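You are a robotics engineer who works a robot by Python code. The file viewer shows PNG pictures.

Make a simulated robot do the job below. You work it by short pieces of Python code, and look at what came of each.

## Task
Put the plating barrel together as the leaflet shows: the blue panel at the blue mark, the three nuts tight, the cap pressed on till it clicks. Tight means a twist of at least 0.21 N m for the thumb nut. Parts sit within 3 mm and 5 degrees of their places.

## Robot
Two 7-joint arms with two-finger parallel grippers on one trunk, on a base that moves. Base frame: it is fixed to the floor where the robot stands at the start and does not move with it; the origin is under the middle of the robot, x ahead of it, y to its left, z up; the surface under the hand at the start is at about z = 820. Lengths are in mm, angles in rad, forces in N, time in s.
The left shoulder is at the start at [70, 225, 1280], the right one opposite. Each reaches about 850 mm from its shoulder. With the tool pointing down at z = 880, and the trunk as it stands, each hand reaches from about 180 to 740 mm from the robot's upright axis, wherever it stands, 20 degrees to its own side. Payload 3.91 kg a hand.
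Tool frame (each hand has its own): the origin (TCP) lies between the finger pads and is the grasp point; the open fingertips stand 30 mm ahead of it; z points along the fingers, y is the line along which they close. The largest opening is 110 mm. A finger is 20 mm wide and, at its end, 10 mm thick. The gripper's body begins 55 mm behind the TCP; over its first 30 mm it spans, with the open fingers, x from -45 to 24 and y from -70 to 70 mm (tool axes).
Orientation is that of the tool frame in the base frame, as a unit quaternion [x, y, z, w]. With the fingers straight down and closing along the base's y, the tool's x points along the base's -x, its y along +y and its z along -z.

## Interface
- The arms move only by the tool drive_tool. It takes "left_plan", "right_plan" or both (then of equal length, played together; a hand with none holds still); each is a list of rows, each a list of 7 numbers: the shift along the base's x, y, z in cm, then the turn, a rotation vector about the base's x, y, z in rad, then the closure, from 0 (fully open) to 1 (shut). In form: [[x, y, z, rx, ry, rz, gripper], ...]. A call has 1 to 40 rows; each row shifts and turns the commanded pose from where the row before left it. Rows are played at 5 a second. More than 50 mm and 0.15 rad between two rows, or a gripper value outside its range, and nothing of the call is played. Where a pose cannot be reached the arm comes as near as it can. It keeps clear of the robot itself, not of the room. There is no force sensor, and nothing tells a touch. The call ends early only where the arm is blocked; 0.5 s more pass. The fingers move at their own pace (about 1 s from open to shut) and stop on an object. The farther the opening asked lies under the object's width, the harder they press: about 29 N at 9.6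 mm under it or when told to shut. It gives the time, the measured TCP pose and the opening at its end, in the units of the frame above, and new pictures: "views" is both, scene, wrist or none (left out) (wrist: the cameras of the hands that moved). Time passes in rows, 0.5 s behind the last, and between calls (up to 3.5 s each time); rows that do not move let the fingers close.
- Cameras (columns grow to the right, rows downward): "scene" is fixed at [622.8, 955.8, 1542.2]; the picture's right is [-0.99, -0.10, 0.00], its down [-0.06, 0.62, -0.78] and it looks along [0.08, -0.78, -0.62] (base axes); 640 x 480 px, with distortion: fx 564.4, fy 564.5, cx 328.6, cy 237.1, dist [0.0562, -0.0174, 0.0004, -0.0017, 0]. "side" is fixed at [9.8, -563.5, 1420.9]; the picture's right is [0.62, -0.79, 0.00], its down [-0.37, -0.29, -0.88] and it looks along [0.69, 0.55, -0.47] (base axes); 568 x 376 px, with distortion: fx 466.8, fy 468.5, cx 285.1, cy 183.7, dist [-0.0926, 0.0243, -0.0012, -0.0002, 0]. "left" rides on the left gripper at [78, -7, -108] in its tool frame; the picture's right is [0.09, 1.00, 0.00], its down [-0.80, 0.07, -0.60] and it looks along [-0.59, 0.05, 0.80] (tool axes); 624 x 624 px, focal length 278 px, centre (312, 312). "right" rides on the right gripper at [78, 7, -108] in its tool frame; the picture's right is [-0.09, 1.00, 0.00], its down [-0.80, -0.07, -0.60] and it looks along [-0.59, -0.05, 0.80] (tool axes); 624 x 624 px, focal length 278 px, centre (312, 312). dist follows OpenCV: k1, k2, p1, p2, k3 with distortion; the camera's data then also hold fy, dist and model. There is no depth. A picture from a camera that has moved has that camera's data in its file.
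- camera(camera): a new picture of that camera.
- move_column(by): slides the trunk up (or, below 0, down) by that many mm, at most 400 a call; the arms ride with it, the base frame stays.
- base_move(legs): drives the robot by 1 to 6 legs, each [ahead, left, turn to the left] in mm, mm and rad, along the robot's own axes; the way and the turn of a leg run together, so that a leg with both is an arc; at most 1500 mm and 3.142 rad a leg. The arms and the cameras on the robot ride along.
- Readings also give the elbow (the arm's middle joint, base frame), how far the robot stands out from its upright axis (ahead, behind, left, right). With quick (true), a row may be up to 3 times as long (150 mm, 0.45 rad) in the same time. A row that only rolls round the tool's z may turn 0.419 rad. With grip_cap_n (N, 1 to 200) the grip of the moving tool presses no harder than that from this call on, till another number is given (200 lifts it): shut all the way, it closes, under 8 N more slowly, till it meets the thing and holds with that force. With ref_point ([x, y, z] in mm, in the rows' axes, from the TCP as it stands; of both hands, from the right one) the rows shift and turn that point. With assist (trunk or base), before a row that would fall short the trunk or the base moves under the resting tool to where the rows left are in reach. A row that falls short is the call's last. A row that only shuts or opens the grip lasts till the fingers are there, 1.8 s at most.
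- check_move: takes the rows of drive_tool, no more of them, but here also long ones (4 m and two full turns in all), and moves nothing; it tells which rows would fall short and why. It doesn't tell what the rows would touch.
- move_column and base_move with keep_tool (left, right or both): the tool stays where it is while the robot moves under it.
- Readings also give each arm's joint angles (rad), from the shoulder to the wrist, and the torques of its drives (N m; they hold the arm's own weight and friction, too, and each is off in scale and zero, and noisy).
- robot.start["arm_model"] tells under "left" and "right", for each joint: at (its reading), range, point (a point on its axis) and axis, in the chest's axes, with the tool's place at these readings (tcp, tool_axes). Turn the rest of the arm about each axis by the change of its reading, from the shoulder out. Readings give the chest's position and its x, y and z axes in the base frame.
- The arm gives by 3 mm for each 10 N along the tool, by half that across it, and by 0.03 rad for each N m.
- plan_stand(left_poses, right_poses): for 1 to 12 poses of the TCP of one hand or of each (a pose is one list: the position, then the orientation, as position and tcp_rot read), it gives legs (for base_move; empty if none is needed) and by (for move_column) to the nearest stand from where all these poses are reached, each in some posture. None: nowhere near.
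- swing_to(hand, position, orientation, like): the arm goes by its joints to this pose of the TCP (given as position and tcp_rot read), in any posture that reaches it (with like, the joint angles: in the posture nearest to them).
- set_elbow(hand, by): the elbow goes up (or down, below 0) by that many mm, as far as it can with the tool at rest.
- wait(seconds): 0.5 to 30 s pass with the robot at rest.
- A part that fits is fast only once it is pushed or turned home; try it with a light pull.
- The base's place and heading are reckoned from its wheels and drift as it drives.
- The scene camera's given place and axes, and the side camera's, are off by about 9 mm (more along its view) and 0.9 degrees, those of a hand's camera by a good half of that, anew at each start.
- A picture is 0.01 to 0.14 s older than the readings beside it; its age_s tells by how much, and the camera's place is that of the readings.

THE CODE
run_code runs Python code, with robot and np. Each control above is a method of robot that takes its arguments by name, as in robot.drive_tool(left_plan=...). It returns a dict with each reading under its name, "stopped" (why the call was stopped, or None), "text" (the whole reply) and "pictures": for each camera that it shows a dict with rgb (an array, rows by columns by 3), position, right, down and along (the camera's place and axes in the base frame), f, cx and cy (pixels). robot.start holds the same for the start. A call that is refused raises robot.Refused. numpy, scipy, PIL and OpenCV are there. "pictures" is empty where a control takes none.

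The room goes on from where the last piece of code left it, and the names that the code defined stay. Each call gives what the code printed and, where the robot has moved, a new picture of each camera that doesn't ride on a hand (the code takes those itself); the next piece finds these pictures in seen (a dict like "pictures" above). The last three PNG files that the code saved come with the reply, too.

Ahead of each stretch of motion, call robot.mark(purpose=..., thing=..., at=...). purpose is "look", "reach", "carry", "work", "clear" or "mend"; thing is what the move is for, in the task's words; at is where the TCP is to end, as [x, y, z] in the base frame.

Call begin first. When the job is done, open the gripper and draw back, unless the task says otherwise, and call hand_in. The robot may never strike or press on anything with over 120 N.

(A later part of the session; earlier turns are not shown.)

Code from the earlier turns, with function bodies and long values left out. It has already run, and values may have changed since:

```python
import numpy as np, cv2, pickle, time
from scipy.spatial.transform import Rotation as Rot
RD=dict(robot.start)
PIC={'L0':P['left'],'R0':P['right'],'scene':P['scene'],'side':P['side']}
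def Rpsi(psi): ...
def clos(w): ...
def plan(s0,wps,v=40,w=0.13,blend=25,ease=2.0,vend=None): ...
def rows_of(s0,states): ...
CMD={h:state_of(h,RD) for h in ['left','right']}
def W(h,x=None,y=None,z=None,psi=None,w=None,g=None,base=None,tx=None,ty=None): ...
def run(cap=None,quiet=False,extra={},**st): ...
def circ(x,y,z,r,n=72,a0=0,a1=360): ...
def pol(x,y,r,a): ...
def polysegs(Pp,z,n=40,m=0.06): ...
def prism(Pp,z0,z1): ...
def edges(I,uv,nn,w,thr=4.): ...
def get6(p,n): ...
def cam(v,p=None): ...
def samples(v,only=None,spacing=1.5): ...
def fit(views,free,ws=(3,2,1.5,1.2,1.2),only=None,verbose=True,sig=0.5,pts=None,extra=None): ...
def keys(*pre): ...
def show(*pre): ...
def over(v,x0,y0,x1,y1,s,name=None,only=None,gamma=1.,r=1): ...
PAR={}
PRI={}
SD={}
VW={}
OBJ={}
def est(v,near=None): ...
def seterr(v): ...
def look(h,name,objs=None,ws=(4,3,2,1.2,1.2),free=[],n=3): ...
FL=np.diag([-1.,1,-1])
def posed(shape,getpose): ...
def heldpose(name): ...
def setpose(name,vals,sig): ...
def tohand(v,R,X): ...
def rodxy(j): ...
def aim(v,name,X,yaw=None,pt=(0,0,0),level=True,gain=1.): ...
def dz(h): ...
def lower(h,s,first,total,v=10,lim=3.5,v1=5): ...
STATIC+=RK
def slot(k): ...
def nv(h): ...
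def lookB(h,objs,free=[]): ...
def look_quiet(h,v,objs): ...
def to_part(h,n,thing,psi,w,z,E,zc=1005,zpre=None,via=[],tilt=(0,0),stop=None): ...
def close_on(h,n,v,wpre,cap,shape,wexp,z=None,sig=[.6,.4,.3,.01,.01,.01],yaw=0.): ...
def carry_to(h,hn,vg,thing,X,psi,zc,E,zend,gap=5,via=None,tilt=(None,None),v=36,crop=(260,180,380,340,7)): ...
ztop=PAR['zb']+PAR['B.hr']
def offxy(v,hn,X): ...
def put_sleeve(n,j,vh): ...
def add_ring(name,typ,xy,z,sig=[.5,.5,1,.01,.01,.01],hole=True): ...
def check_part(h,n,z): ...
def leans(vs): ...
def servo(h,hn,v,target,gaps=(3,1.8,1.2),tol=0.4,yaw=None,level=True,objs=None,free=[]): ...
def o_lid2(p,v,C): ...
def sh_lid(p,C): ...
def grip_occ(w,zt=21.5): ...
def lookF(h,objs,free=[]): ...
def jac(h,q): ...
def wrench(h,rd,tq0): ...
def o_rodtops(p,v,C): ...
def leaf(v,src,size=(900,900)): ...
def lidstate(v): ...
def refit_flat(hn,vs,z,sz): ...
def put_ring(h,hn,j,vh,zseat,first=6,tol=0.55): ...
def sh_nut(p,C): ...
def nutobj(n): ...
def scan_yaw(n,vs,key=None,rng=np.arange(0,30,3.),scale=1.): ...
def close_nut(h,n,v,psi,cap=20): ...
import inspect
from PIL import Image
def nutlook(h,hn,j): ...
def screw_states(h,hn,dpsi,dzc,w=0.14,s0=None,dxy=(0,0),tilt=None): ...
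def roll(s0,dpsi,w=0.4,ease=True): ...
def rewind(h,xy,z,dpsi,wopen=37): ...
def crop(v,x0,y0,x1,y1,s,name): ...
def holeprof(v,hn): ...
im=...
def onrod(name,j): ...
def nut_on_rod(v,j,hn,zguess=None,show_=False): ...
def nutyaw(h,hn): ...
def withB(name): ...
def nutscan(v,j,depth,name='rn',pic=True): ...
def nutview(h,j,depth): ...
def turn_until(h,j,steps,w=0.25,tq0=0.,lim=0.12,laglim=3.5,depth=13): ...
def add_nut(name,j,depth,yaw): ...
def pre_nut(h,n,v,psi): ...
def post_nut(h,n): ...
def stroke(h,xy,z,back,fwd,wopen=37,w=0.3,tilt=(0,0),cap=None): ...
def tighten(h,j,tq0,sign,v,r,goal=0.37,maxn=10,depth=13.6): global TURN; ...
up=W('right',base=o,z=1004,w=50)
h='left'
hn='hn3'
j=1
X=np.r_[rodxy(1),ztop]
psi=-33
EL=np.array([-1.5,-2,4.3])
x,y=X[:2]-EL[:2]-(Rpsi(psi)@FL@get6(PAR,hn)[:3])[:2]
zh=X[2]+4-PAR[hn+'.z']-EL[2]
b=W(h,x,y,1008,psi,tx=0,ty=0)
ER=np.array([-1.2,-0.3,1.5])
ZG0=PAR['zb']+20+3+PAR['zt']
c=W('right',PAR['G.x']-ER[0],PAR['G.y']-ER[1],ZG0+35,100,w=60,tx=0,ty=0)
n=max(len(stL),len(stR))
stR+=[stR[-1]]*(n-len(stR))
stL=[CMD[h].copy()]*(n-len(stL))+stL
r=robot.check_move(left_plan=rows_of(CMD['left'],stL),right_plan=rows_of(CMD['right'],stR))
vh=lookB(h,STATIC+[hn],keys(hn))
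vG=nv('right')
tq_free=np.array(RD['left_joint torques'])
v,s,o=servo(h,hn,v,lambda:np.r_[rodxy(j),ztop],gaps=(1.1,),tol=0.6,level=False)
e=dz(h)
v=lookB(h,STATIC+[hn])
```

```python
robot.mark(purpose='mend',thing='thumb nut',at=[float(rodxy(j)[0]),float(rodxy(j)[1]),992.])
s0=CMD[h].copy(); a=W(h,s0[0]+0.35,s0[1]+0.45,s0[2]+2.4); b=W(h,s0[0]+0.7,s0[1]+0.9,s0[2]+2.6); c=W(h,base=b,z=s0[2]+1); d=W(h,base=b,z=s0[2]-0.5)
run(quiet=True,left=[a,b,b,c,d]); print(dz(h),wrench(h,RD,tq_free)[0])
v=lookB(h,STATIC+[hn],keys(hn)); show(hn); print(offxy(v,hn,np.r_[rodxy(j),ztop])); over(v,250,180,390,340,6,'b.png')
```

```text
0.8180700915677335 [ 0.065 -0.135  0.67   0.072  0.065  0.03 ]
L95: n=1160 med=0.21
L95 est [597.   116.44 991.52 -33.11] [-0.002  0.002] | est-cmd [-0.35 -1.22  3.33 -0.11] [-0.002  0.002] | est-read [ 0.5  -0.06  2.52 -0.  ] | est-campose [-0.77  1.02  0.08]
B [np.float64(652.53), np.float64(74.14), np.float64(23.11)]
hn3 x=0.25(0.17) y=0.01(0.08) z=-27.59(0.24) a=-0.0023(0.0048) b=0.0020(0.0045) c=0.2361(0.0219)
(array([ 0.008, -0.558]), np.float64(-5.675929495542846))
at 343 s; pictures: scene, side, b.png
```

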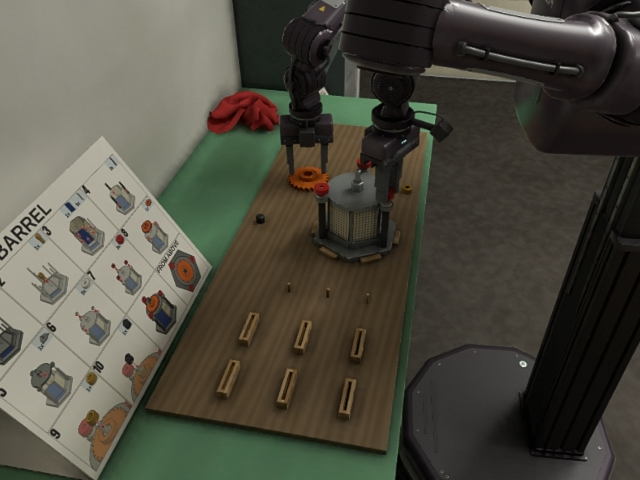

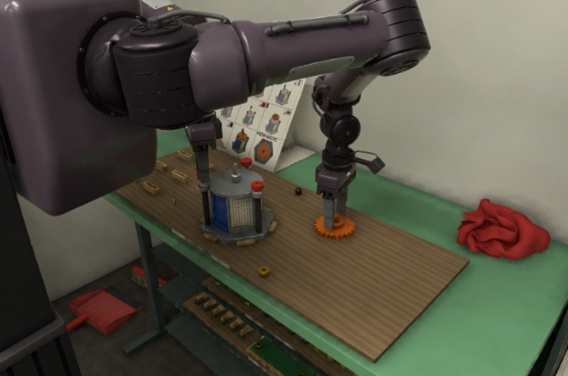

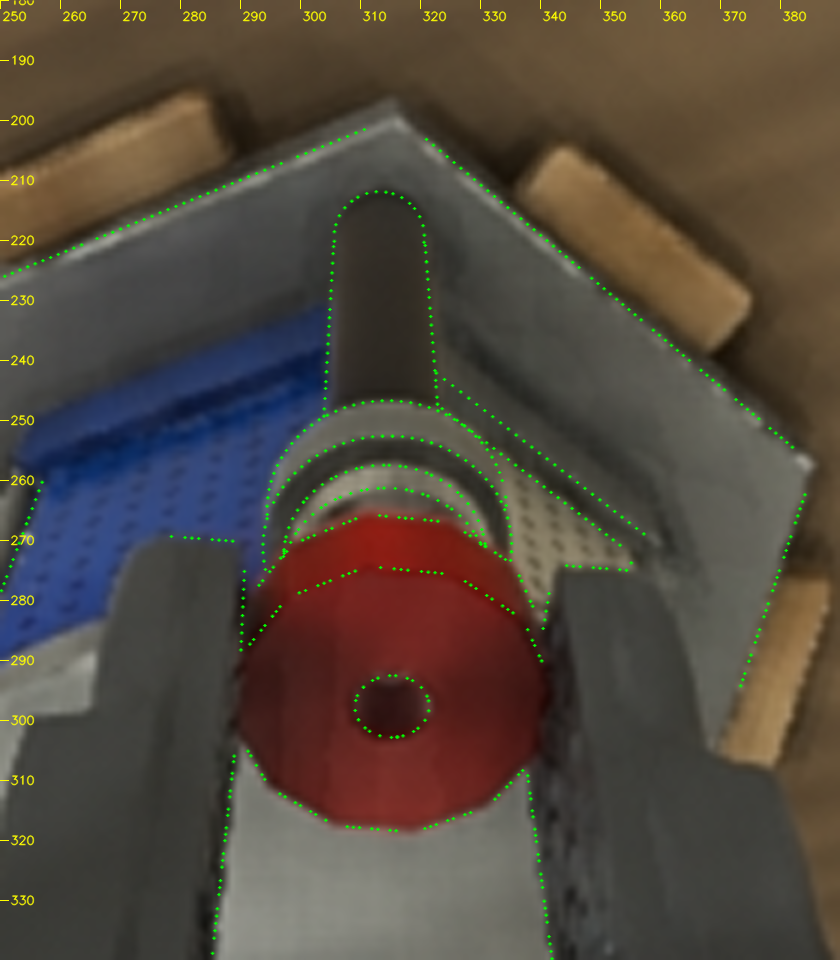

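```python
robot.mark(purpose='work',thing='thumb nut',at=[float(rodxy(j)[0]),float(rodxy(j)[1]),983.])
a=W(h,x=CMD[h][0]+0.2,y=CMD[h][1]-0.2,z=CMD[h][2]-5.9)
run(left=list(plan(CMD[h],[a],v=4,ease=0.5))+[a]+roll(a,-312,0.28)); TURN=312
v,r=nutview(h,j,10.3); seterr(v); print(wrench(h,RD,tq_free)[0])
```

```text
left cmd [ 597.55  117.46  982.28 -345.  ] meas-cmd [-0.05 -1.96  1.82 -0.05] tilt [-0.003  0.006] w 25.8 
   q [2.314, 0.026, -2.372, 2.166, -0.574, 0.278, -2.487] tq [13.81, 2.85, 2.61, -2.96, 0.28, -0.1, -0.02] chest z 1280.2
L96 psi -345.0 tq7 -0.02 grip 25.8 q7 -2.487 {'depth': np.float64(10.93), 'yaw': np.float64(27.0), 'lag': np.float64(-5.2), 'off': array([ 0.2, -0.1]), 'B': array([652.37,  73.77,  23.21]), 'sc': (np.float64(0.2), np.float64(0.26))}
L96 est [ 596.75  115.28  986.02 -344.4 ] [-0.002  0.003] | est-cmd [-0.8  -2.18  3.73  0.6 ] [-0.002  0.003] | est-read [-0.75 -0.22  1.92  0.65] | est-campose [-1.34 -0.77 -0.49]
[-8.123 -2.471  7.024  1.332 -1.663  0.058]
at 348 s; pictures: scene, side, b.png
```

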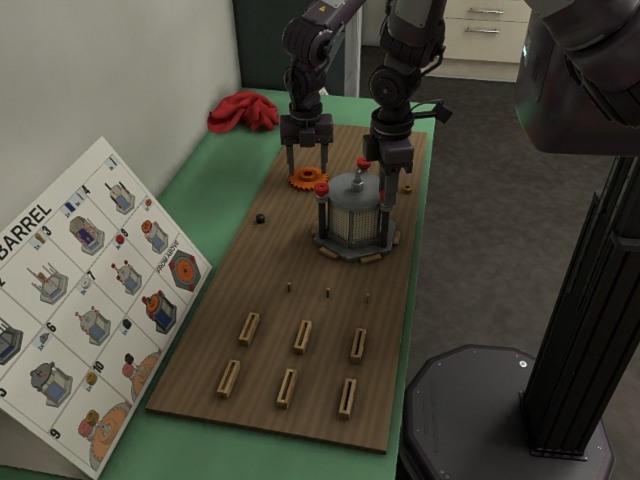

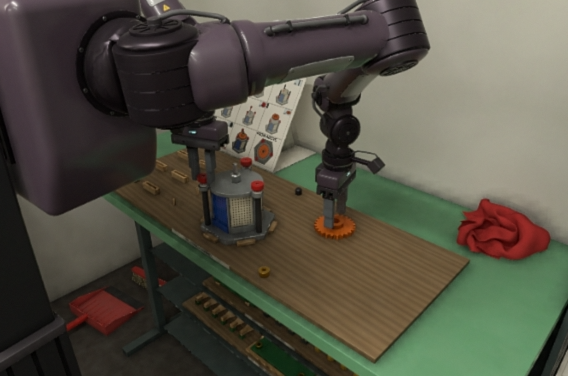

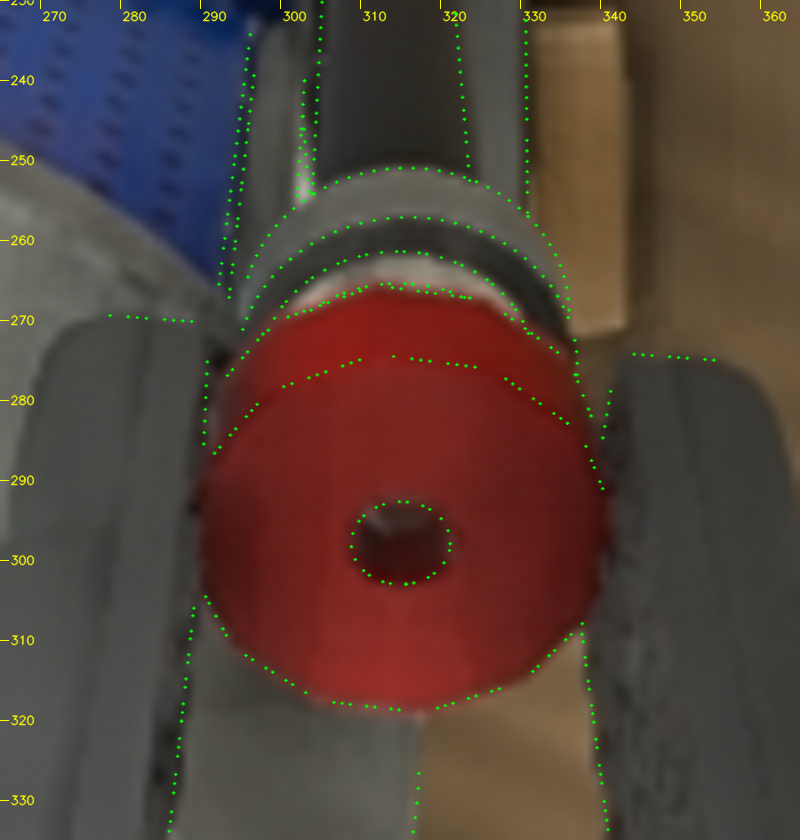

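```python
xy=np.array([597.8,117.4]); lag=-3.5
for k,z in enumerate([980.8,980.0,979.2]):
    stroke(h,xy,z,300+lag,300+lag); TURN+=300+lag
    v,r=nutview(h,j,10.9+0.85*(k+1)); seterr(v); print(TURN,wrench(h,RD,tq_free)[0])
    if abs(RD['left_joint torques'][6])>0.14 or abs(r['lag'])>9: print('look'); break
    lag=float(np.clip(r['lag']+1.5,-6,6)) if abs(r['lag']+1.5)>2 else 0
```

```text
L97 psi -345.0 tq7 -0.01 grip 27.3 q7 -2.499 {'depth': np.float64(11.7), 'yaw': np.float64(0.5), 'lag': np.float64(-2.0), 'off': array([-0.1, -0.2]), 'B': array([652.36,  73.59,  23.32]), 'sc': (np.float64(0.22), np.float64(0.28))}
L97 est [ 596.96  115.16  983.26 -344.12] [-0.004 -0.003] | est-cmd [-0.84 -2.24  2.46  0.88] [-0.004 -0.003] | est-read [-0.44 -0.74  0.96  0.71] | est-campose [-1.12 -0.22  0.16]
608.5 [-6.482 -3.969  2.09   1.35  -1.451  0.063]
L98 psi -345.0 tq7 -0.03 grip 25.2 q7 -2.501 {'depth': np.float64(12.37), 'yaw': np.float64(5.7), 'lag': np.float64(3.2), 'off': array([0.9, 0. ]), 'B': array([652.51,  73.54,  23.05]), 'sc': (np.float64(0.21), np.float64(0.24))}
L98 est [ 596.28  115.11  983.01 -344.13] [-0.007  0.004] | est-cmd [-1.52 -2.29  3.01  0.87] [-0.007  0.004] | est-read [-0.72 -0.89  0.81  1.05] | est-campose [-1.76 -0.   -1.63]
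908.5 [-9.161 -5.888  0.555  1.504 -1.546  0.08 ]
L99 psi -345.0 tq7 0.02 grip 26.0 q7 -2.506 {'depth': np.float64(13.43), 'yaw': np.float64(0.4), 'lag': np.float64(-1.4), 'off': array([ 0.1, -0.1]), 'B': array([652.38,  73.62,  23.15]), 'sc': (np.float64(0.24), np.float64(0.29))}
L99 est [ 596.88  115.2   982.01 -344.81] [-0.002  0.002] | est-cmd [-0.92 -2.2   2.81  0.19] [-0.002  0.002] | est-read [-0.62  0.8   1.21  0.37] | est-campose [-1.44 -0.13 -0.81]
1213.2 [-7.073 -4.294  2.048  1.936 -1.467  0.022]
at 376 s; pictures: scene, side, b.png
```

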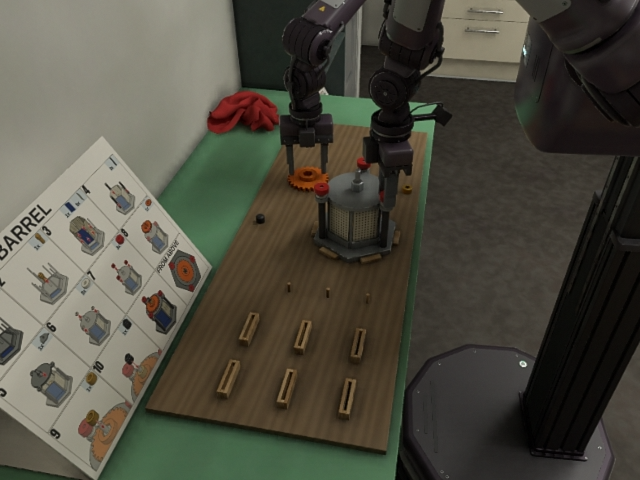

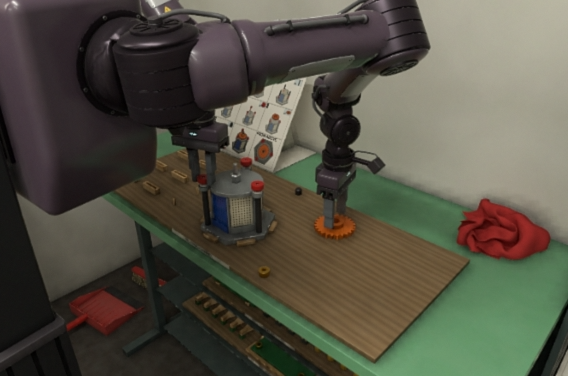

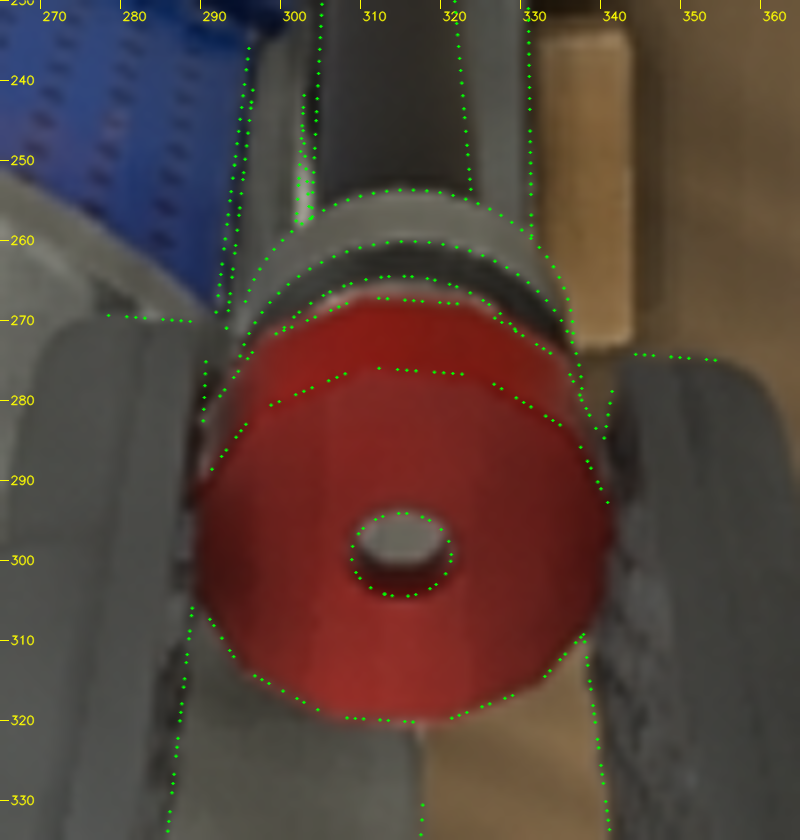

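```python
stroke(h,(597.8,117.4),978.5,300,220,cap=200); TURN+=220
v,r=nutview(h,j,13.6)
v,r,ok=tighten(h,j,0.,-1,v,r,maxn=5)
```

```text
L100 psi -265.0 tq7 -0.08 grip 26.8 q7 -1.157 {'depth': np.float64(13.54), 'yaw': np.float64(22.4), 'lag': np.float64(0.3), 'off': array([ 0.4, -1. ]), 'B': array([652.52,  73.47,  22.36]), 'sc': (np.float64(0.27), np.float64(0.31))}
L101 psi -290.0 tq7 -0.28 grip 26.8 q7 -1.571 {'depth': np.float64(13.73), 'yaw': np.float64(27.3), 'lag': np.float64(-0.4), 'off': array([-0.1, -0.7]), 'B': array([652.84,  74.66,  22.73]), 'sc': (np.float64(0.22), np.float64(0.28))}
   turn 1458.2 twist 0.28
L102 psi -298.0 tq7 -0.19 grip 26.7 q7 -1.688 {'depth': np.float64(13.87), 'yaw': np.float64(27.6), 'lag': np.float64(8.0), 'off': array([0.4, 0.8]), 'B': array([652.44,  74.56,  22.75]), 'sc': (np.float64(0.22), np.float64(0.27))}
   turn 1466.2 twist 0.19
L103 psi -313.0 tq7 -0.21 grip 25.4 q7 -1.958 {'depth': np.float64(13.97), 'yaw': np.float64(23.9), 'lag': np.float64(-10.2), 'off': array([ 0.2, -0. ]), 'B': array([652.34,  74.09,  22.8 ]), 'sc': (np.float64(0.16), np.float64(0.28))}
   turn 1481.2 twist 0.21
L104 psi -328.0 tq7 -0.47 grip 25.3 q7 -2.201 {'depth': np.float64(13.95), 'yaw': np.float64(9.1), 'lag': np.float64(-10.7), 'off': array([0.5, 0. ]), 'B': array([652.7 ,  73.86,  22.88]), 'sc': (np.float64(0.2), np.float64(0.28))}
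   turn 1496.2 twist 0.47
TIGHT 0.47
at 387 s; pictures: scene, side, b.png
```

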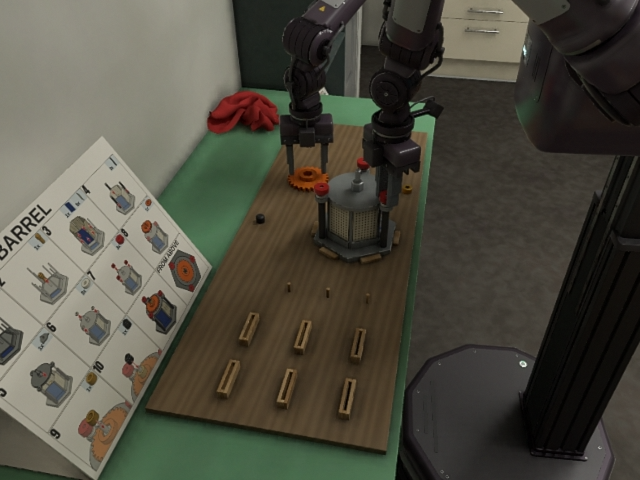

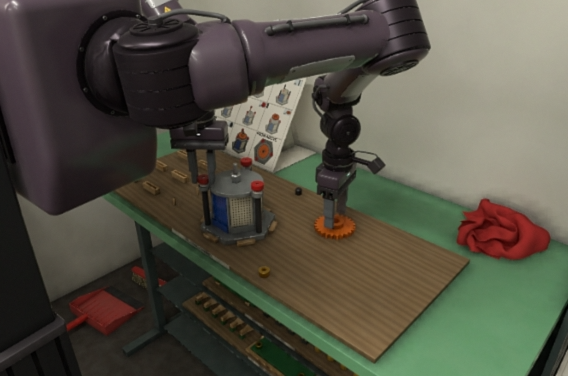

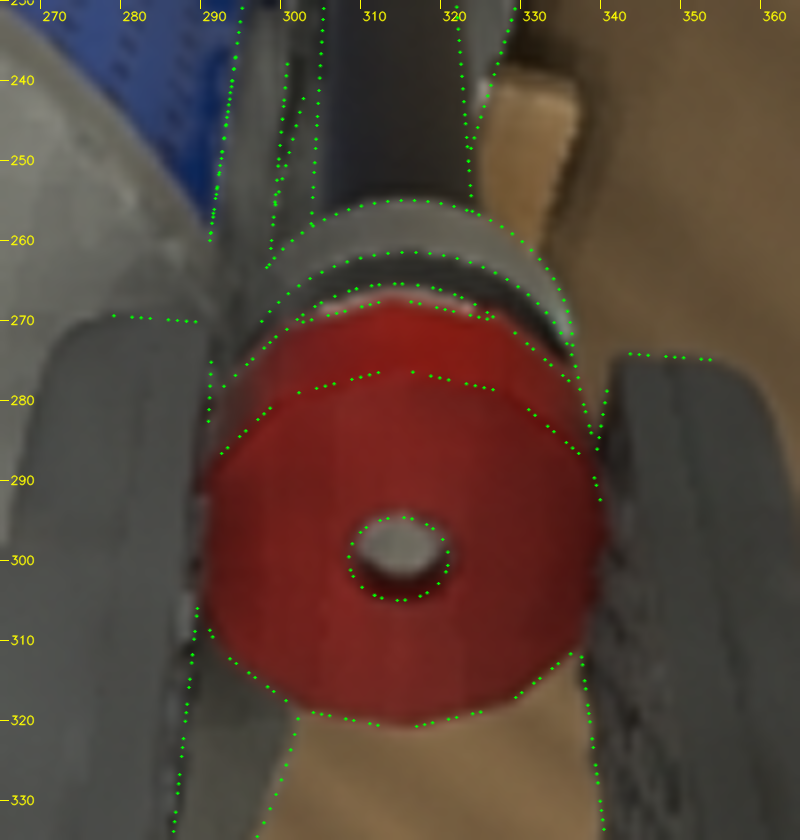

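```python
add_nut('N1',1,13.4,9.1)
for k,x,s in [('Gt.t',10,2),('Gt.Ra',45,2),('Gt.Rr',40,2),('Gt.wa',2.3,1),('Gt.wr',4.5,1),('Gt.ph',0,8)]: PAR[k]=float(x); PRI[k]=(float(x),s)
def sh_gear(p,C):
    Hx=np.array([pol(0,0,p['Gt.R'],60*k) for k in range(6)]); T=[]
    for k in range(24):
        a=15*k+p['Gt.ph']; T+=[pol(0,0,p['Gt.Rr'],a-p['Gt.wr']),pol(0,0,p['Gt.Ra'],a-p['Gt.wa']),pol(0,0,p['Gt.Ra'],a+p['Gt.wa']),pol(0,0,p['Gt.Rr'],a+p['Gt.wr'])]
    cs=polysegs(Hx,p['Gt.h'],12,0.12)+[circ(0,0,p['Gt.h'],p['Gt.r'],80),circ(0,0,p['Gt.t'],p['Gt.r'],80)]+polysegs(np.array(T),p['Gt.t'],3,0.3)
    ring=lambda r:np.array([pol(0,0,r,15*k) for k in range(24)])
    return cs,[prism(ring(p['Gt.r']),p['Gt.t'],p['Gt.h']),prism(ring(p['Gt.Ra']-1),0,p['Gt.t']-0.3)]
def gpose(p,v): return Rot.from_euler('z',p['G.yaw'],degrees=True).as_matrix(),np.array([p['G.x'],p['G.y'],p['zb']])
OBJ['G']=posed(sh_gear,gpose)
sc=[]
for ph in np.arange(0,15,1.):
    PAR['Gt.ph']=ph; _,S=samples(vG,['G']); off,g,ok=edges(VW[vG]['I'],S['G']['uv'],S['G']['nn'],2.5); sc.append(np.mean(np.where(ok,np.minimum(np.abs(off),2),2)))
print(np.round(sc,2)); PAR['Gt.ph']=float(np.argmin(sc)); PRI['Gt.ph']=(PAR['Gt.ph'],3)
gk=['Gt.t','Gt.Ra','Gt.Rr','Gt.wa','Gt.wr','Gt.ph']
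fit([vG],gk+keys('G'),only=['G'],ws=(4,3,2,1.5,1.2,1.2)); show('Gt'); show('G'); over(vG,210,170,410,350,6,'c.png')
```

```text
[0.78 0.83 0.97 1.04 1.02 1.06 0.98 0.85 0.87 0.98 1.06 1.03 1.05 0.98 0.84]
R38: n=382 med=0.07
Gt h=19.94(0.09) r=19.91(0.03) R=11.84(0.02) t=9.99(0.10) Ra=45.88(0.05) Rr=40.91(0.05) wa=2.09(0.13) wr=5.13(0.15) ph=-0.02(0.74)
G x=770.91(0.02) y=-108.86(0.04) yaw=-5.82(0.74)
at 387 s; pictures: c.png
```

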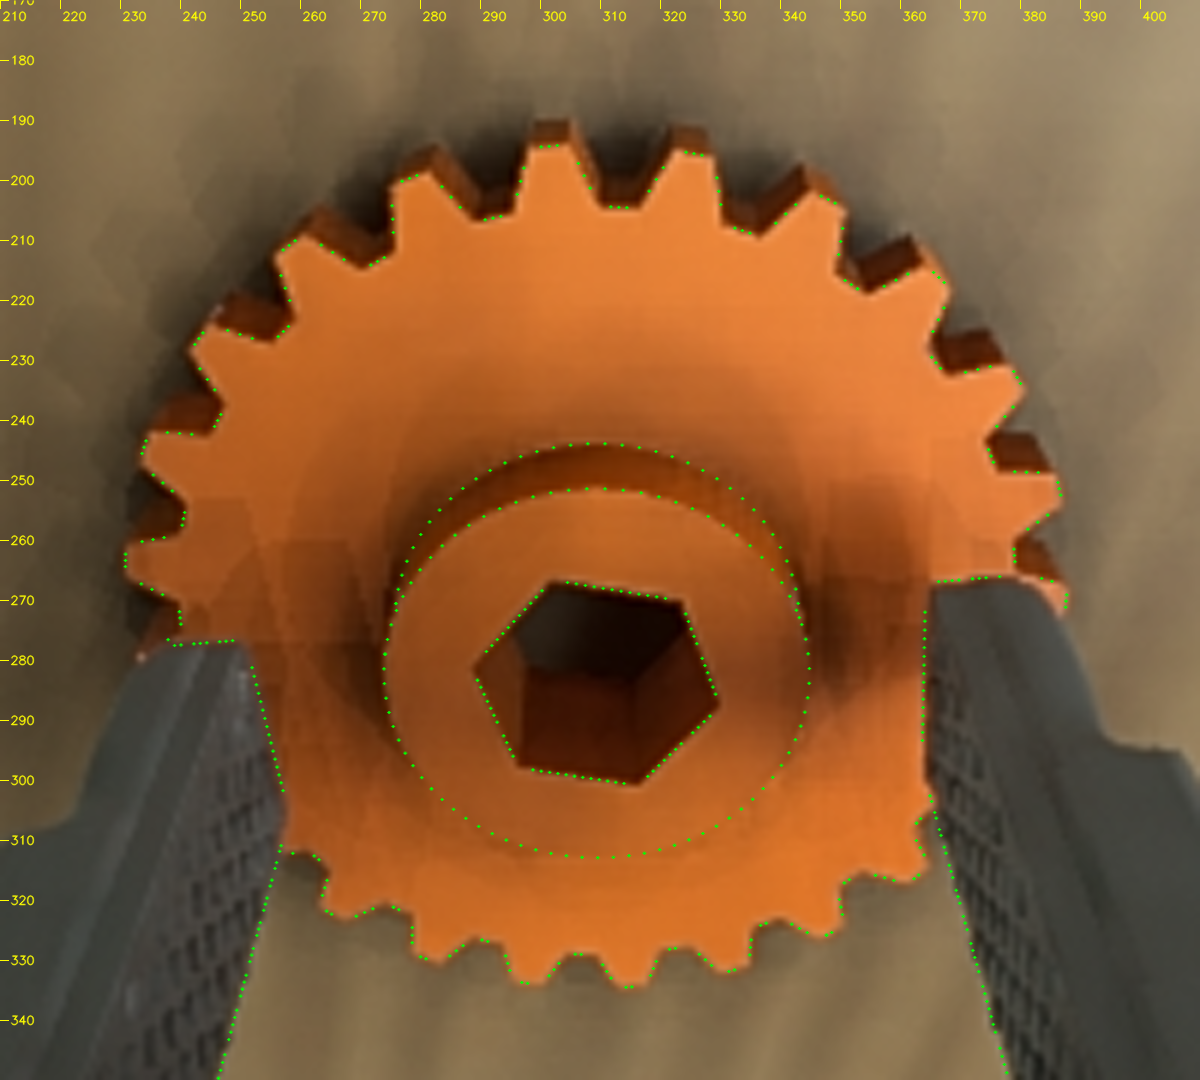

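```python
robot.mark(purpose='clear',thing='thumb nut',at=[590.,350.,1050.])
o=W('left',w=44)
stL=[o]+list(plan(o,[W('left',base=o,z=1025),W('left',base=o,x=590,y=350,z=1050,psi=-300,w=60)],v=38,blend=[25],ease=3))
r=robot.check_move(left_plan=rows_of(CMD['left'],stL)); assert 'every row' in r['text']
run(left=stL,cap=200)
h='right'
robot.mark(purpose='reach',thing='gear',at=[PAR['G.x'],PAR['G.y'],874.8])
e=est(vG); s=CMD[h].copy(); s[:2]+=np.array([PAR['G.x'],PAR['G.y']])-e[:2]; s[2]+=PAR['zb']+10+1.3+PAR['zt']-e[2]; s[4:6]-=0.6*e[4:6]; s[6]=clos(48)
run(right=list(plan(CMD[h],[s],v=6,ease=0.5))+[W(h,base=s,g=1)],cap=25)
print(RD['right_grip_width'])
vg=nv(h); look(h,vg,free=keys('G')); show('G'); over(vg,210,180,410,360,6,'c.png')
```

```text
left cmd [ 590.  350. 1050. -300.] meas-cmd [ 0.  -3.6  2.1  0. ] tilt [-0.004 -0.   ] w 60.2 
   q [2.449, 1.178, -2.377, 2.4, -1.363, 0.222, -2.548] tq [10.58, -5.34, 3.98, -1.57, -0.12, 0.12, 0.07] chest z 1279.6
right cmd [ 771.66 -109.08  873.51  100.  ] meas-cmd [-0.26  0.78 -0.11 -0.18] tilt [-0.001 -0.002] w 39.3 
   q [1.665, 0.524, -2.206, 1.494, -0.99, 0.12, 0.81] tq [17.43, 0.55, 7.39, -2.28, -0.23, 0.07, 0.04] chest z 1279.6
39.3
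R39: n=548 med=0.10
R39 est [ 770.48 -108.54  875.37   99.75] [-0.001  0.001] | est-cmd [-1.18  0.54  1.86 -0.25] [-0.001  0.002] | est-read [-0.92 -0.24  1.97 -0.07] | est-campose [0.5  0.46 1.85]
G x=770.66(0.20) y=-110.46(0.54) yaw=-6.14(0.14)
at 393 s; pictures: scene, side, c.png
```

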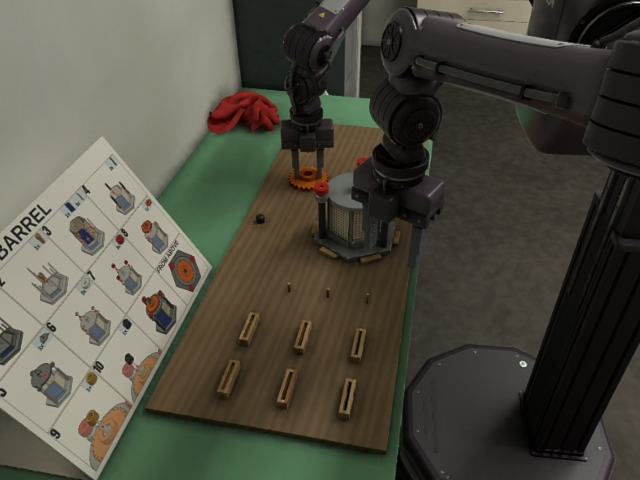

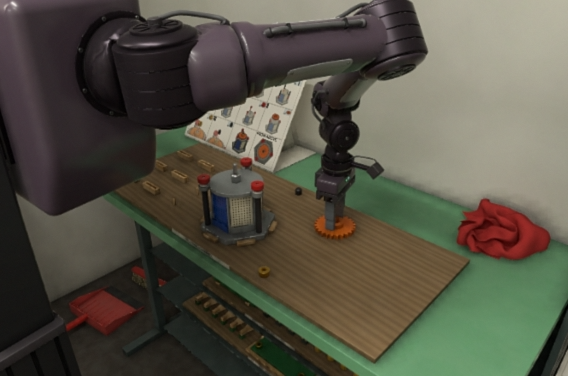

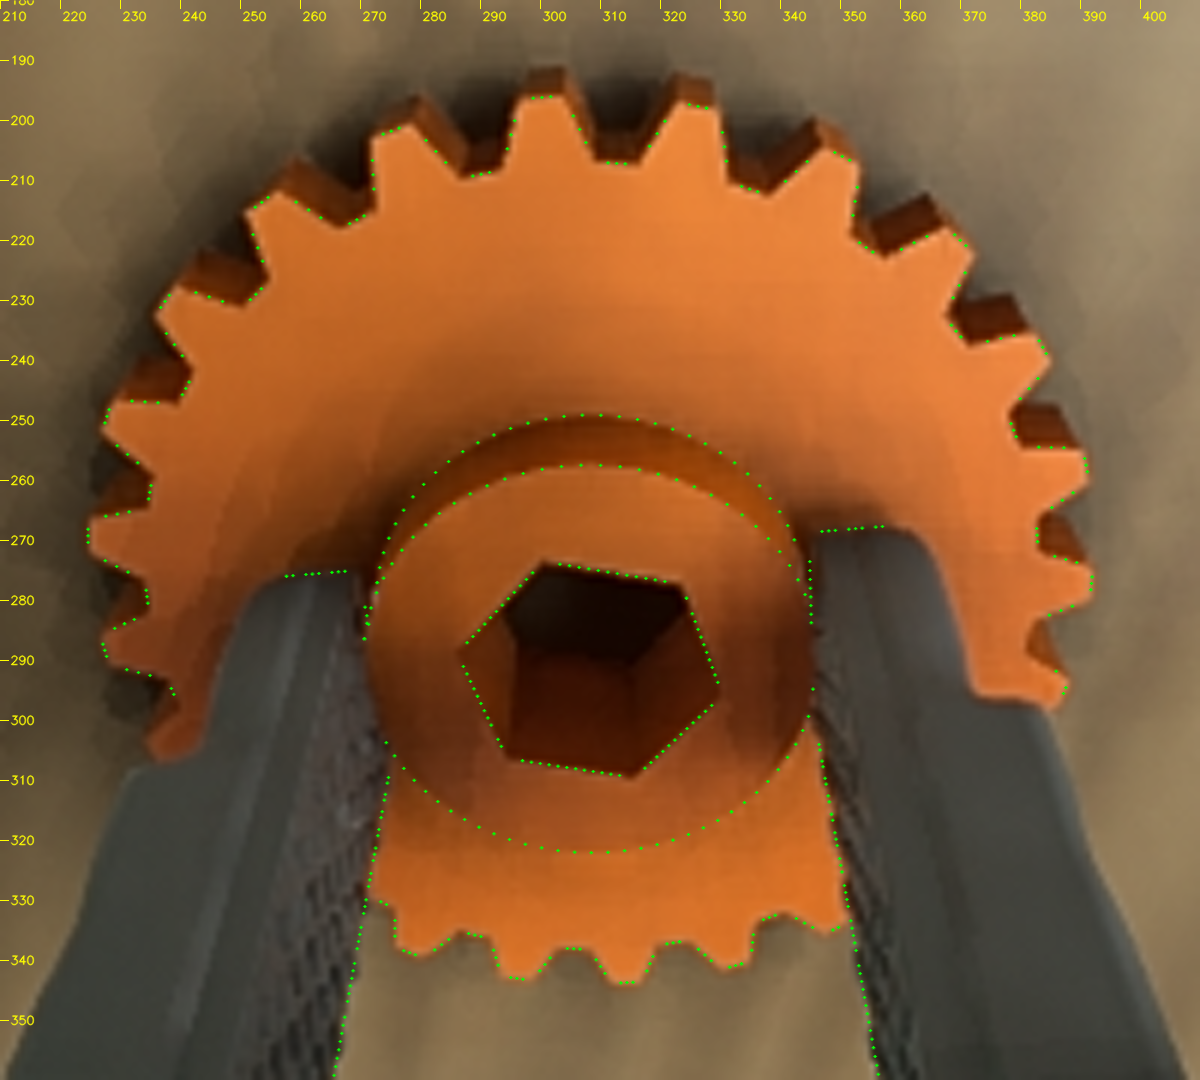

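```python
STATIC.remove('G'); VW[vg]['objs'].remove('G'); hn='hG'
d=tohand(vg,Rot.from_euler('z',PAR['G.yaw'],degrees=True).as_matrix(),np.array([PAR['G.x'],PAR['G.y'],PAR['zb']])); print(d)
setpose(hn,d,[.5,.5,.5,.01,.01,.01]); OBJ[hn]=posed(sh_gear,heldpose(hn)); VW[vg]['objs'].append(hn)
def lidpose(): return withB('pD')(PAR,None)
Rl,tl=lidpose(); lyaw=np.degrees(np.arctan2(Rl[1,0],Rl[0,0])); print(tl,lyaw,PAR['B.yaw'], tl[2]+PAR['Dt.h'])
ZLID=tl[2]+PAR['Dt.h']; ZBOSS=ZLID+17.7; ZSH=ZLID+PAR['Dt.hs']; print(ZLID,ZBOSS,ZSH)
psi=CMD[h][3]+((lyaw+30-PAR['G.yaw']+30)%60-30); print(psi)
ER=np.array([-1.9,-0.8,1.2]); X=np.r_[tl[:2],ZBOSS]
vh=carry_to(h,hn,vg,'gear',X,psi,1040,ER,ZLID,gap=5,via=[W(h,z=930),W(h,x=CMD[h][0]-25,y=CMD[h][1]+40,z=1038)],tilt=(0,0),v=34,crop=(200,170,420,370,5))
aim(vh,hn,np.r_[lidpose()[1][:2],ZBOSS],yaw=lyaw+30-60); print(RD['right_joint torques'])
```

```text
[ -1.89    0.113 -33.628  -0.001  -0.001  -1.848]
[652.381  74.426 935.581] 22.887650249917296 22.884722973030705 951.4915370885852
951.4915370885852 969.1915370885853 993.393490623624
99.03160360960334
every row is in reach
right cmd [ 654.1    77.11 1006.62   99.03] meas-cmd [-1.1  -0.61  0.48 -0.43] tilt [ 0.002 -0.001] w 39.3 
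   q [1.908, 0.223, -1.951, 1.887, -1.182, 0.216, 1.491] tq [14.42, 0.67, 8.14, -3.16, -0.25, 0.14, 0.03] chest z 1281.4
R40: n=1323 med=0.16
R40 est [ 652.95   76.9  1008.02   98.73] [ 0.001 -0.001] | est-cmd [-1.15 -0.21  1.4  -0.3 ] [ 0.001 -0.001] | est-read [-0.05  0.4   0.92  0.13] | est-campose [ 0.7  -1.75  0.56]
B [np.float64(652.59), np.float64(74.1), np.float64(22.93)]
hG x=-1.84(0.06) y=0.13(0.03) z=-33.67(0.09) a=0.0011(0.0021) b=-0.0008(0.0017) c=-1.8481(0.0009)
part at [653.12  75.1  974.35] tilt [0.002 0.   ] yaw -7.16 -> off [-0.85 -0.45 -5.16] dyaw 0.05
[14.42, 0.67, 8.14, -3.16, -0.25, 0.14, 0.03]
at 397 s; pictures: scene, side, a.png, b.png
```

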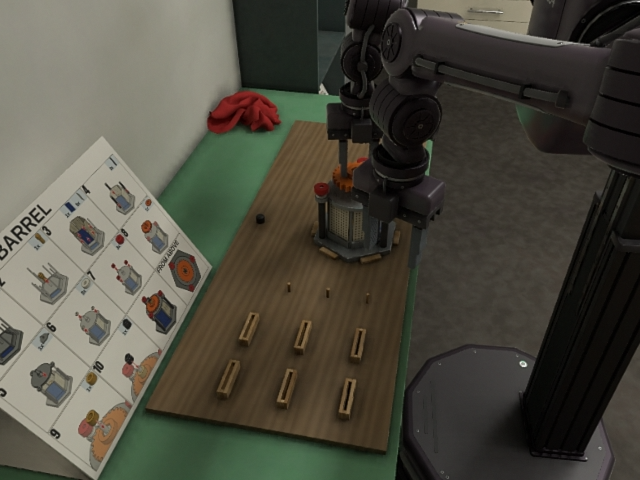

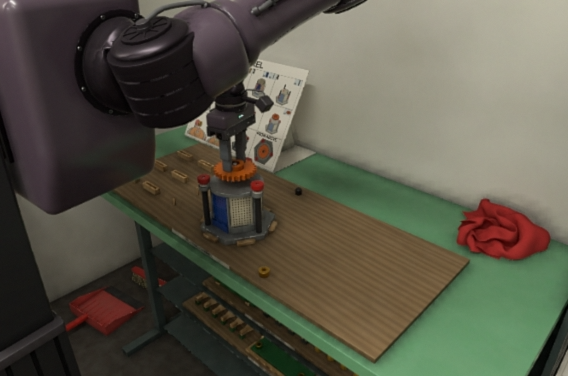

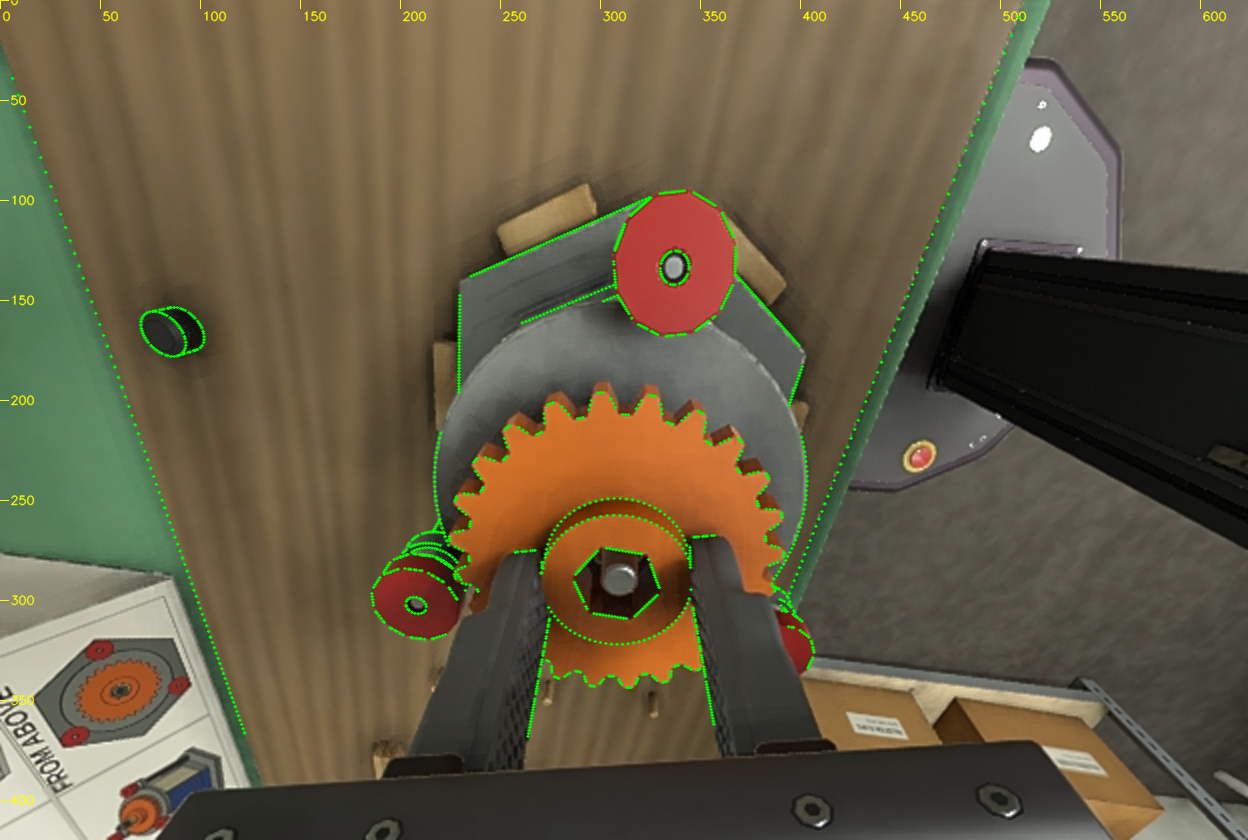

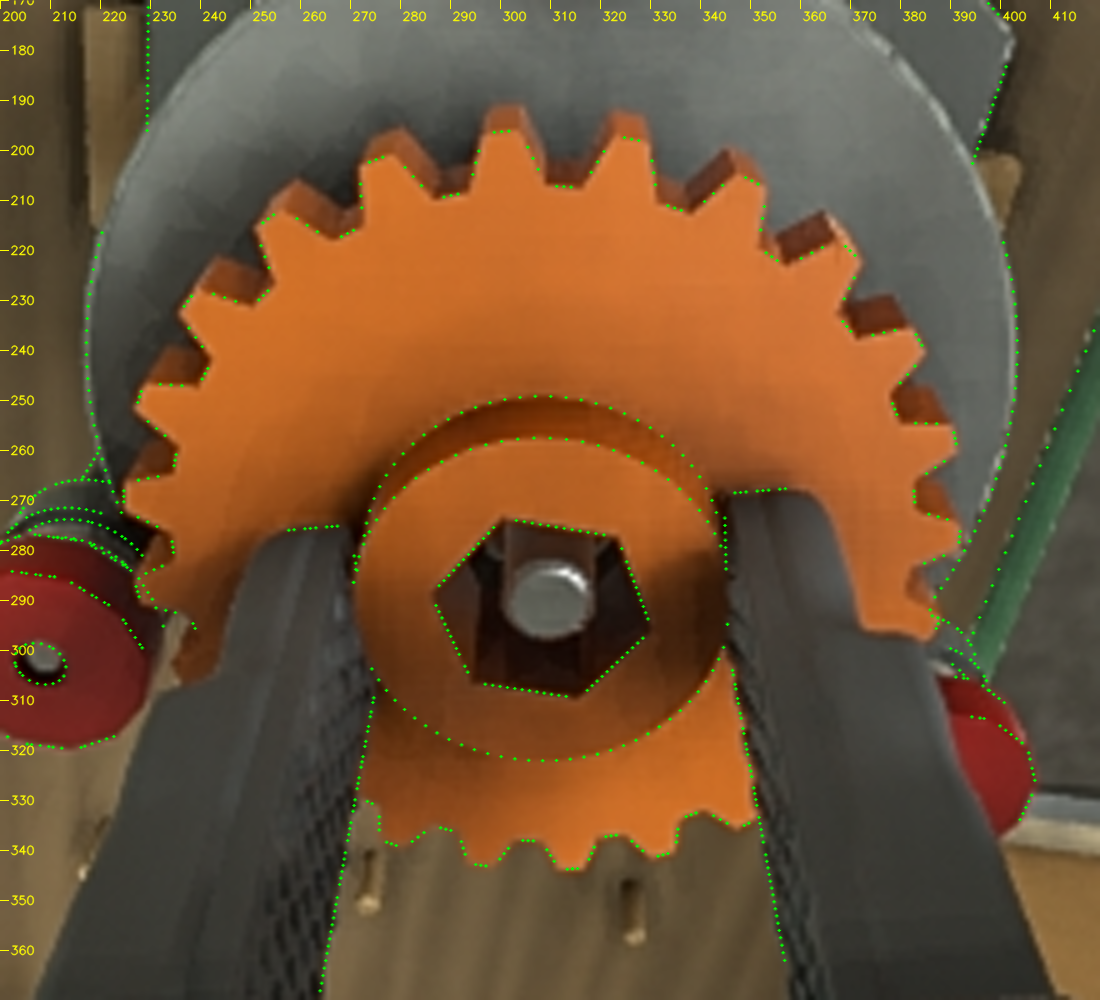

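```python
for n in ['N0','N2','N1']: PRI[n+'.c']=(PAR[n+'.c'],0.15); PRI[n+'.z']=(PAR[n+'.z'],1)
old={n:np.degrees(PAR[n+'.c']) for n in ['N0','N2','N1']}
fit([vh],['N0.c','N2.c','N0.z','N2.z'],only=['N0','N2'],ws=(1.5,1.2,1.2))
for n in ['N0','N2']: print(n,'yaw',round(np.degrees(PAR[n+'.c']),1),'+-',round(np.degrees(SD[n+'.c']),1),'was',old[n],'depth',ztop-PAR['zb']-PAR[n+'.z'])
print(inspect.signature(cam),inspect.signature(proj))
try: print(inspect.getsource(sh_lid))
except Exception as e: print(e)
c=cam(PAR,vh); tl=lidpose()[1]
import cv2
im=np.array(Image.fromarray(PIC[vh]['rgb'][265:320,280:340]).resize((960,880),Image.LANCZOS))
for r_,z_,col in [(4.86,ZSH-0.9,(0,255,0)),(4.86,ZBOSS,(0,255,255))]:
    P=np.array([[tl[0]+r_*np.cos(a),tl[1]+r_*np.sin(a),z_] for a in np.linspace(0,6.283,40)]); uv=proj(c,P); uv=uv[0] if isinstance(uv,tuple) else uv
    for u,w in uv[:,:2]: cv2.circle(im,(int((u+0.5-280)*16),int((w+0.5-265)*16)),2,col,-1)
Image.fromarray(im).save('c.png')
```

```text
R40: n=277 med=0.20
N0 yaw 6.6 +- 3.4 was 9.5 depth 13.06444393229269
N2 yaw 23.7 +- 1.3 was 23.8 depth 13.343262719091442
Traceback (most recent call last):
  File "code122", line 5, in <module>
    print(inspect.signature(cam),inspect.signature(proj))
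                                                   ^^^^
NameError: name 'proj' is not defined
at 397 s; pictures: none, as the robot has not moved
```

```python
c=cam(PAR,vh); print(type(c),[a for a in dir(c) if not a.startswith('_')]); tl=lidpose()[1]
import cv2
def mark_circles(v,cs,box,s,name):
    c=cam(PAR,v); x0,y0,x1,y1=box
    im=np.array(Image.fromarray(PIC[v]['rgb'][y0:y1,x0:x1]).resize(((x1-x0)*s,(y1-y0)*s),Image.LANCZOS))
    for X,r_,col in cs:
        P=np.array([[X[0]+r_*np.cos(a),X[1]+r_*np.sin(a),X[2]] for a in np.linspace(0,6.283,40)]); uv=c.proj(P); uv=uv[0] if isinstance(uv,tuple) else uv
        for u,w in uv[:,:2]: cv2.circle(im,(int((u+HALF-x0)*s),int((w+HALF-y0)*s)),2,col,-1)
    Image.fromarray(im).save(name)
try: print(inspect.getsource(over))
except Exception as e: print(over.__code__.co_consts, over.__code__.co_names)
HALF=0.5
mark_circles(vh,[(np.r_[tl[:2],ZSH-0.9],4.86,(0,255,0)),(np.r_[tl[:2],ZBOSS],4.86,(0,255,255))],(280,265,340,320),16,'c.png')
```

```text
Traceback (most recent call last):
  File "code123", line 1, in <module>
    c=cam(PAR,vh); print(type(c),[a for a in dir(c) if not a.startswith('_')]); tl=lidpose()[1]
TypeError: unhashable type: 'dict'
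at 397 s; pictures: none, as the robot has not moved
```

```python
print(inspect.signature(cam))
try: c=cam(vh,PAR)
except Exception as e: c=cam(vh)
print(type(c),[a for a in dir(c) if not a.startswith('_')]); tl=lidpose()[1]
import cv2
def mark_circles(v,cs,box,s,name):
    c=cam(v,PAR); x0,y0,x1,y1=box
    im=np.array(Image.fromarray(PIC[v]['rgb'][y0:y1,x0:x1]).resize(((x1-x0)*s,(y1-y0)*s),Image.LANCZOS))
    for X,r_,col in cs:
        P=np.array([[X[0]+r_*np.cos(a),X[1]+r_*np.sin(a),X[2]] for a in np.linspace(0,6.283,40)]); uv=c.proj(P); uv=uv[0] if isinstance(uv,tuple) else uv
        for u,w in uv[:,:2]: cv2.circle(im,(int((u+HALF-x0)*s),int((w+HALF-y0)*s)),2,col,-1)
    Image.fromarray(im).save(name)
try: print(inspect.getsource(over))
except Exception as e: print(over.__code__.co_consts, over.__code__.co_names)
HALF=0.5
R,t=heldpose(hn)(PAR,vh)
mark_circles(vh,[(np.r_[tl[:2],ZSH-0.9],4.86,(0,255,0)),(np.r_[tl[:2],ZBOSS],4.86,(0,255,255)),(t+R[:,2]*PAR['Gt.h'],PAR['Gt.R'],(255,255,0))],(280,265,340,320),16,'c.png')
```

```text
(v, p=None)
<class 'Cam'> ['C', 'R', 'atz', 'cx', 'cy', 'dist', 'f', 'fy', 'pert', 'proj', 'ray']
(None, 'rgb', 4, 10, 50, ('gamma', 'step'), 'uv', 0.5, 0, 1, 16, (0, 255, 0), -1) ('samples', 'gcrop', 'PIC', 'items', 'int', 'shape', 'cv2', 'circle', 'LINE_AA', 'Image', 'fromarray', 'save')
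at 397 s; pictures: c.png
```

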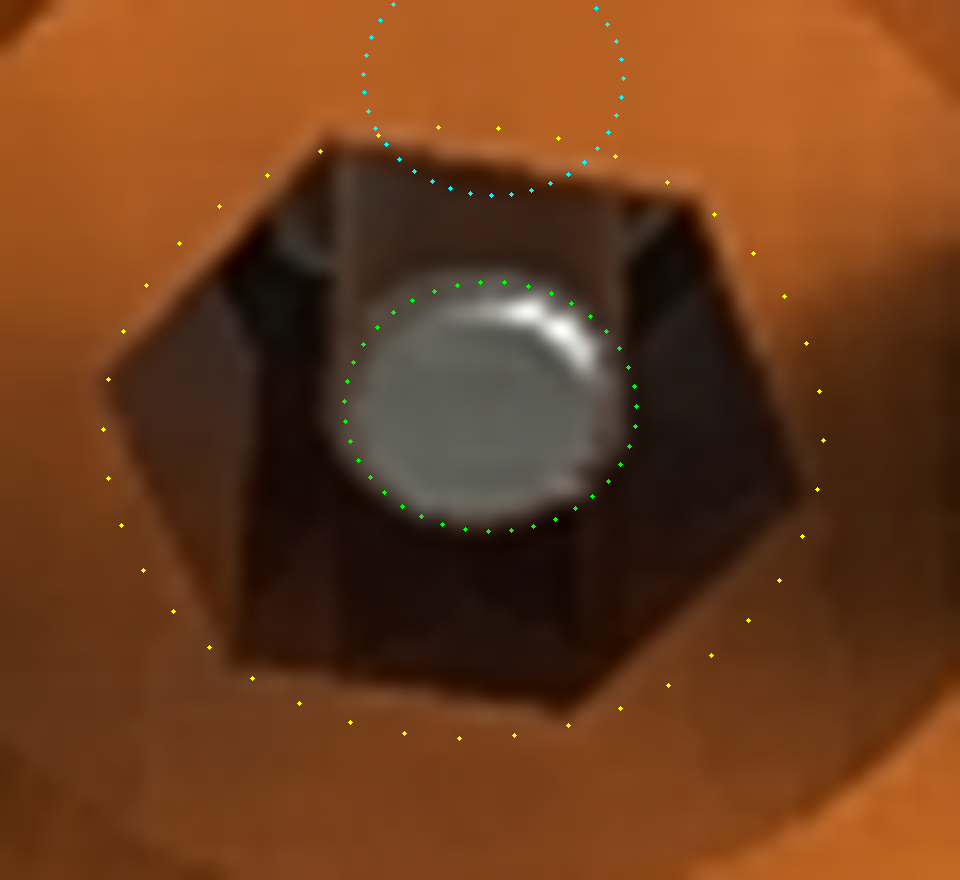

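```python
HALF=0.
tq_free=np.array(RD['right_joint torques'])
tgt=lambda:np.r_[lidpose()[1][:2],ZBOSS]
def lidyaw(): Rl=lidpose()[0]; return np.degrees(np.arctan2(Rl[1,0],Rl[0,0]))
v,s,o=servo(h,hn,vh,tgt,gaps=(2.5,1.3),tol=0.45,yaw=lambda:lidyaw()-30,level=False); print(o,s,dz(h))
assert o<0.8
e=dz(h); ok=lower(h,s,5,17.7+1.0,v=6,lim=max(e,0.)+2.6)
v=lookB(h,STATIC+[hn],keys(hn)); aim(v,hn,np.r_[lidpose()[1][:2],ZLID],yaw=lidyaw()-30); print(wrench(h,RD,tq_free)[0]); over(v,200,170,420,370,5,'b.png')
```

```text
part at [653.12  75.1  974.35] tilt [0.002 0.   ] yaw -7.16 -> off [-0.85 -0.45 -2.66] dyaw 0.1
R41: n=1340 med=0.16
R41 est [ 652.26   76.93 1005.44   98.75] [ 0.001 -0.001] | est-cmd [-0.98  0.27  1.48 -0.37] [ 0.001 -0.001] | est-read [-0.04  1.23  1.24  0.15] | est-campose [ 0.54 -0.09  0.74]
B [np.float64(652.67), np.float64(74.07), np.float64(22.92)]
part at [652.45  75.12 971.78] tilt [ 0.001 -0.   ] yaw -7.14 -> off [-0.1  -0.48 -1.29] dyaw 0.06
R42: n=1332 med=0.16
R42 est [ 651.28   76.76 1003.89   98.78] [ 0.    -0.001] | est-cmd [-1.87  0.58  1.22 -0.41] [ 0.    -0.001] | est-read [-0.32  2.46  1.99  0.18] | est-campose [ 1.68 -1.16  1.11]
B [np.float64(652.8), np.float64(74.15), np.float64(22.92)]
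part at [651.47  74.93 970.23] tilt [0.001 0.   ] yaw -7.11 -> off [ 1.02 -0.21 -1.03] dyaw 0.03
1.0367930869582778 [ 654.161   75.975 1001.641   99.221    0.       0.       1.   ] -0.7754506026878971
Traceback (most recent call last):
  File "code125", line 6, in <module>
    assert o<0.8
           ^^^^^
AssertionError
at 398 s; pictures: scene, side
```

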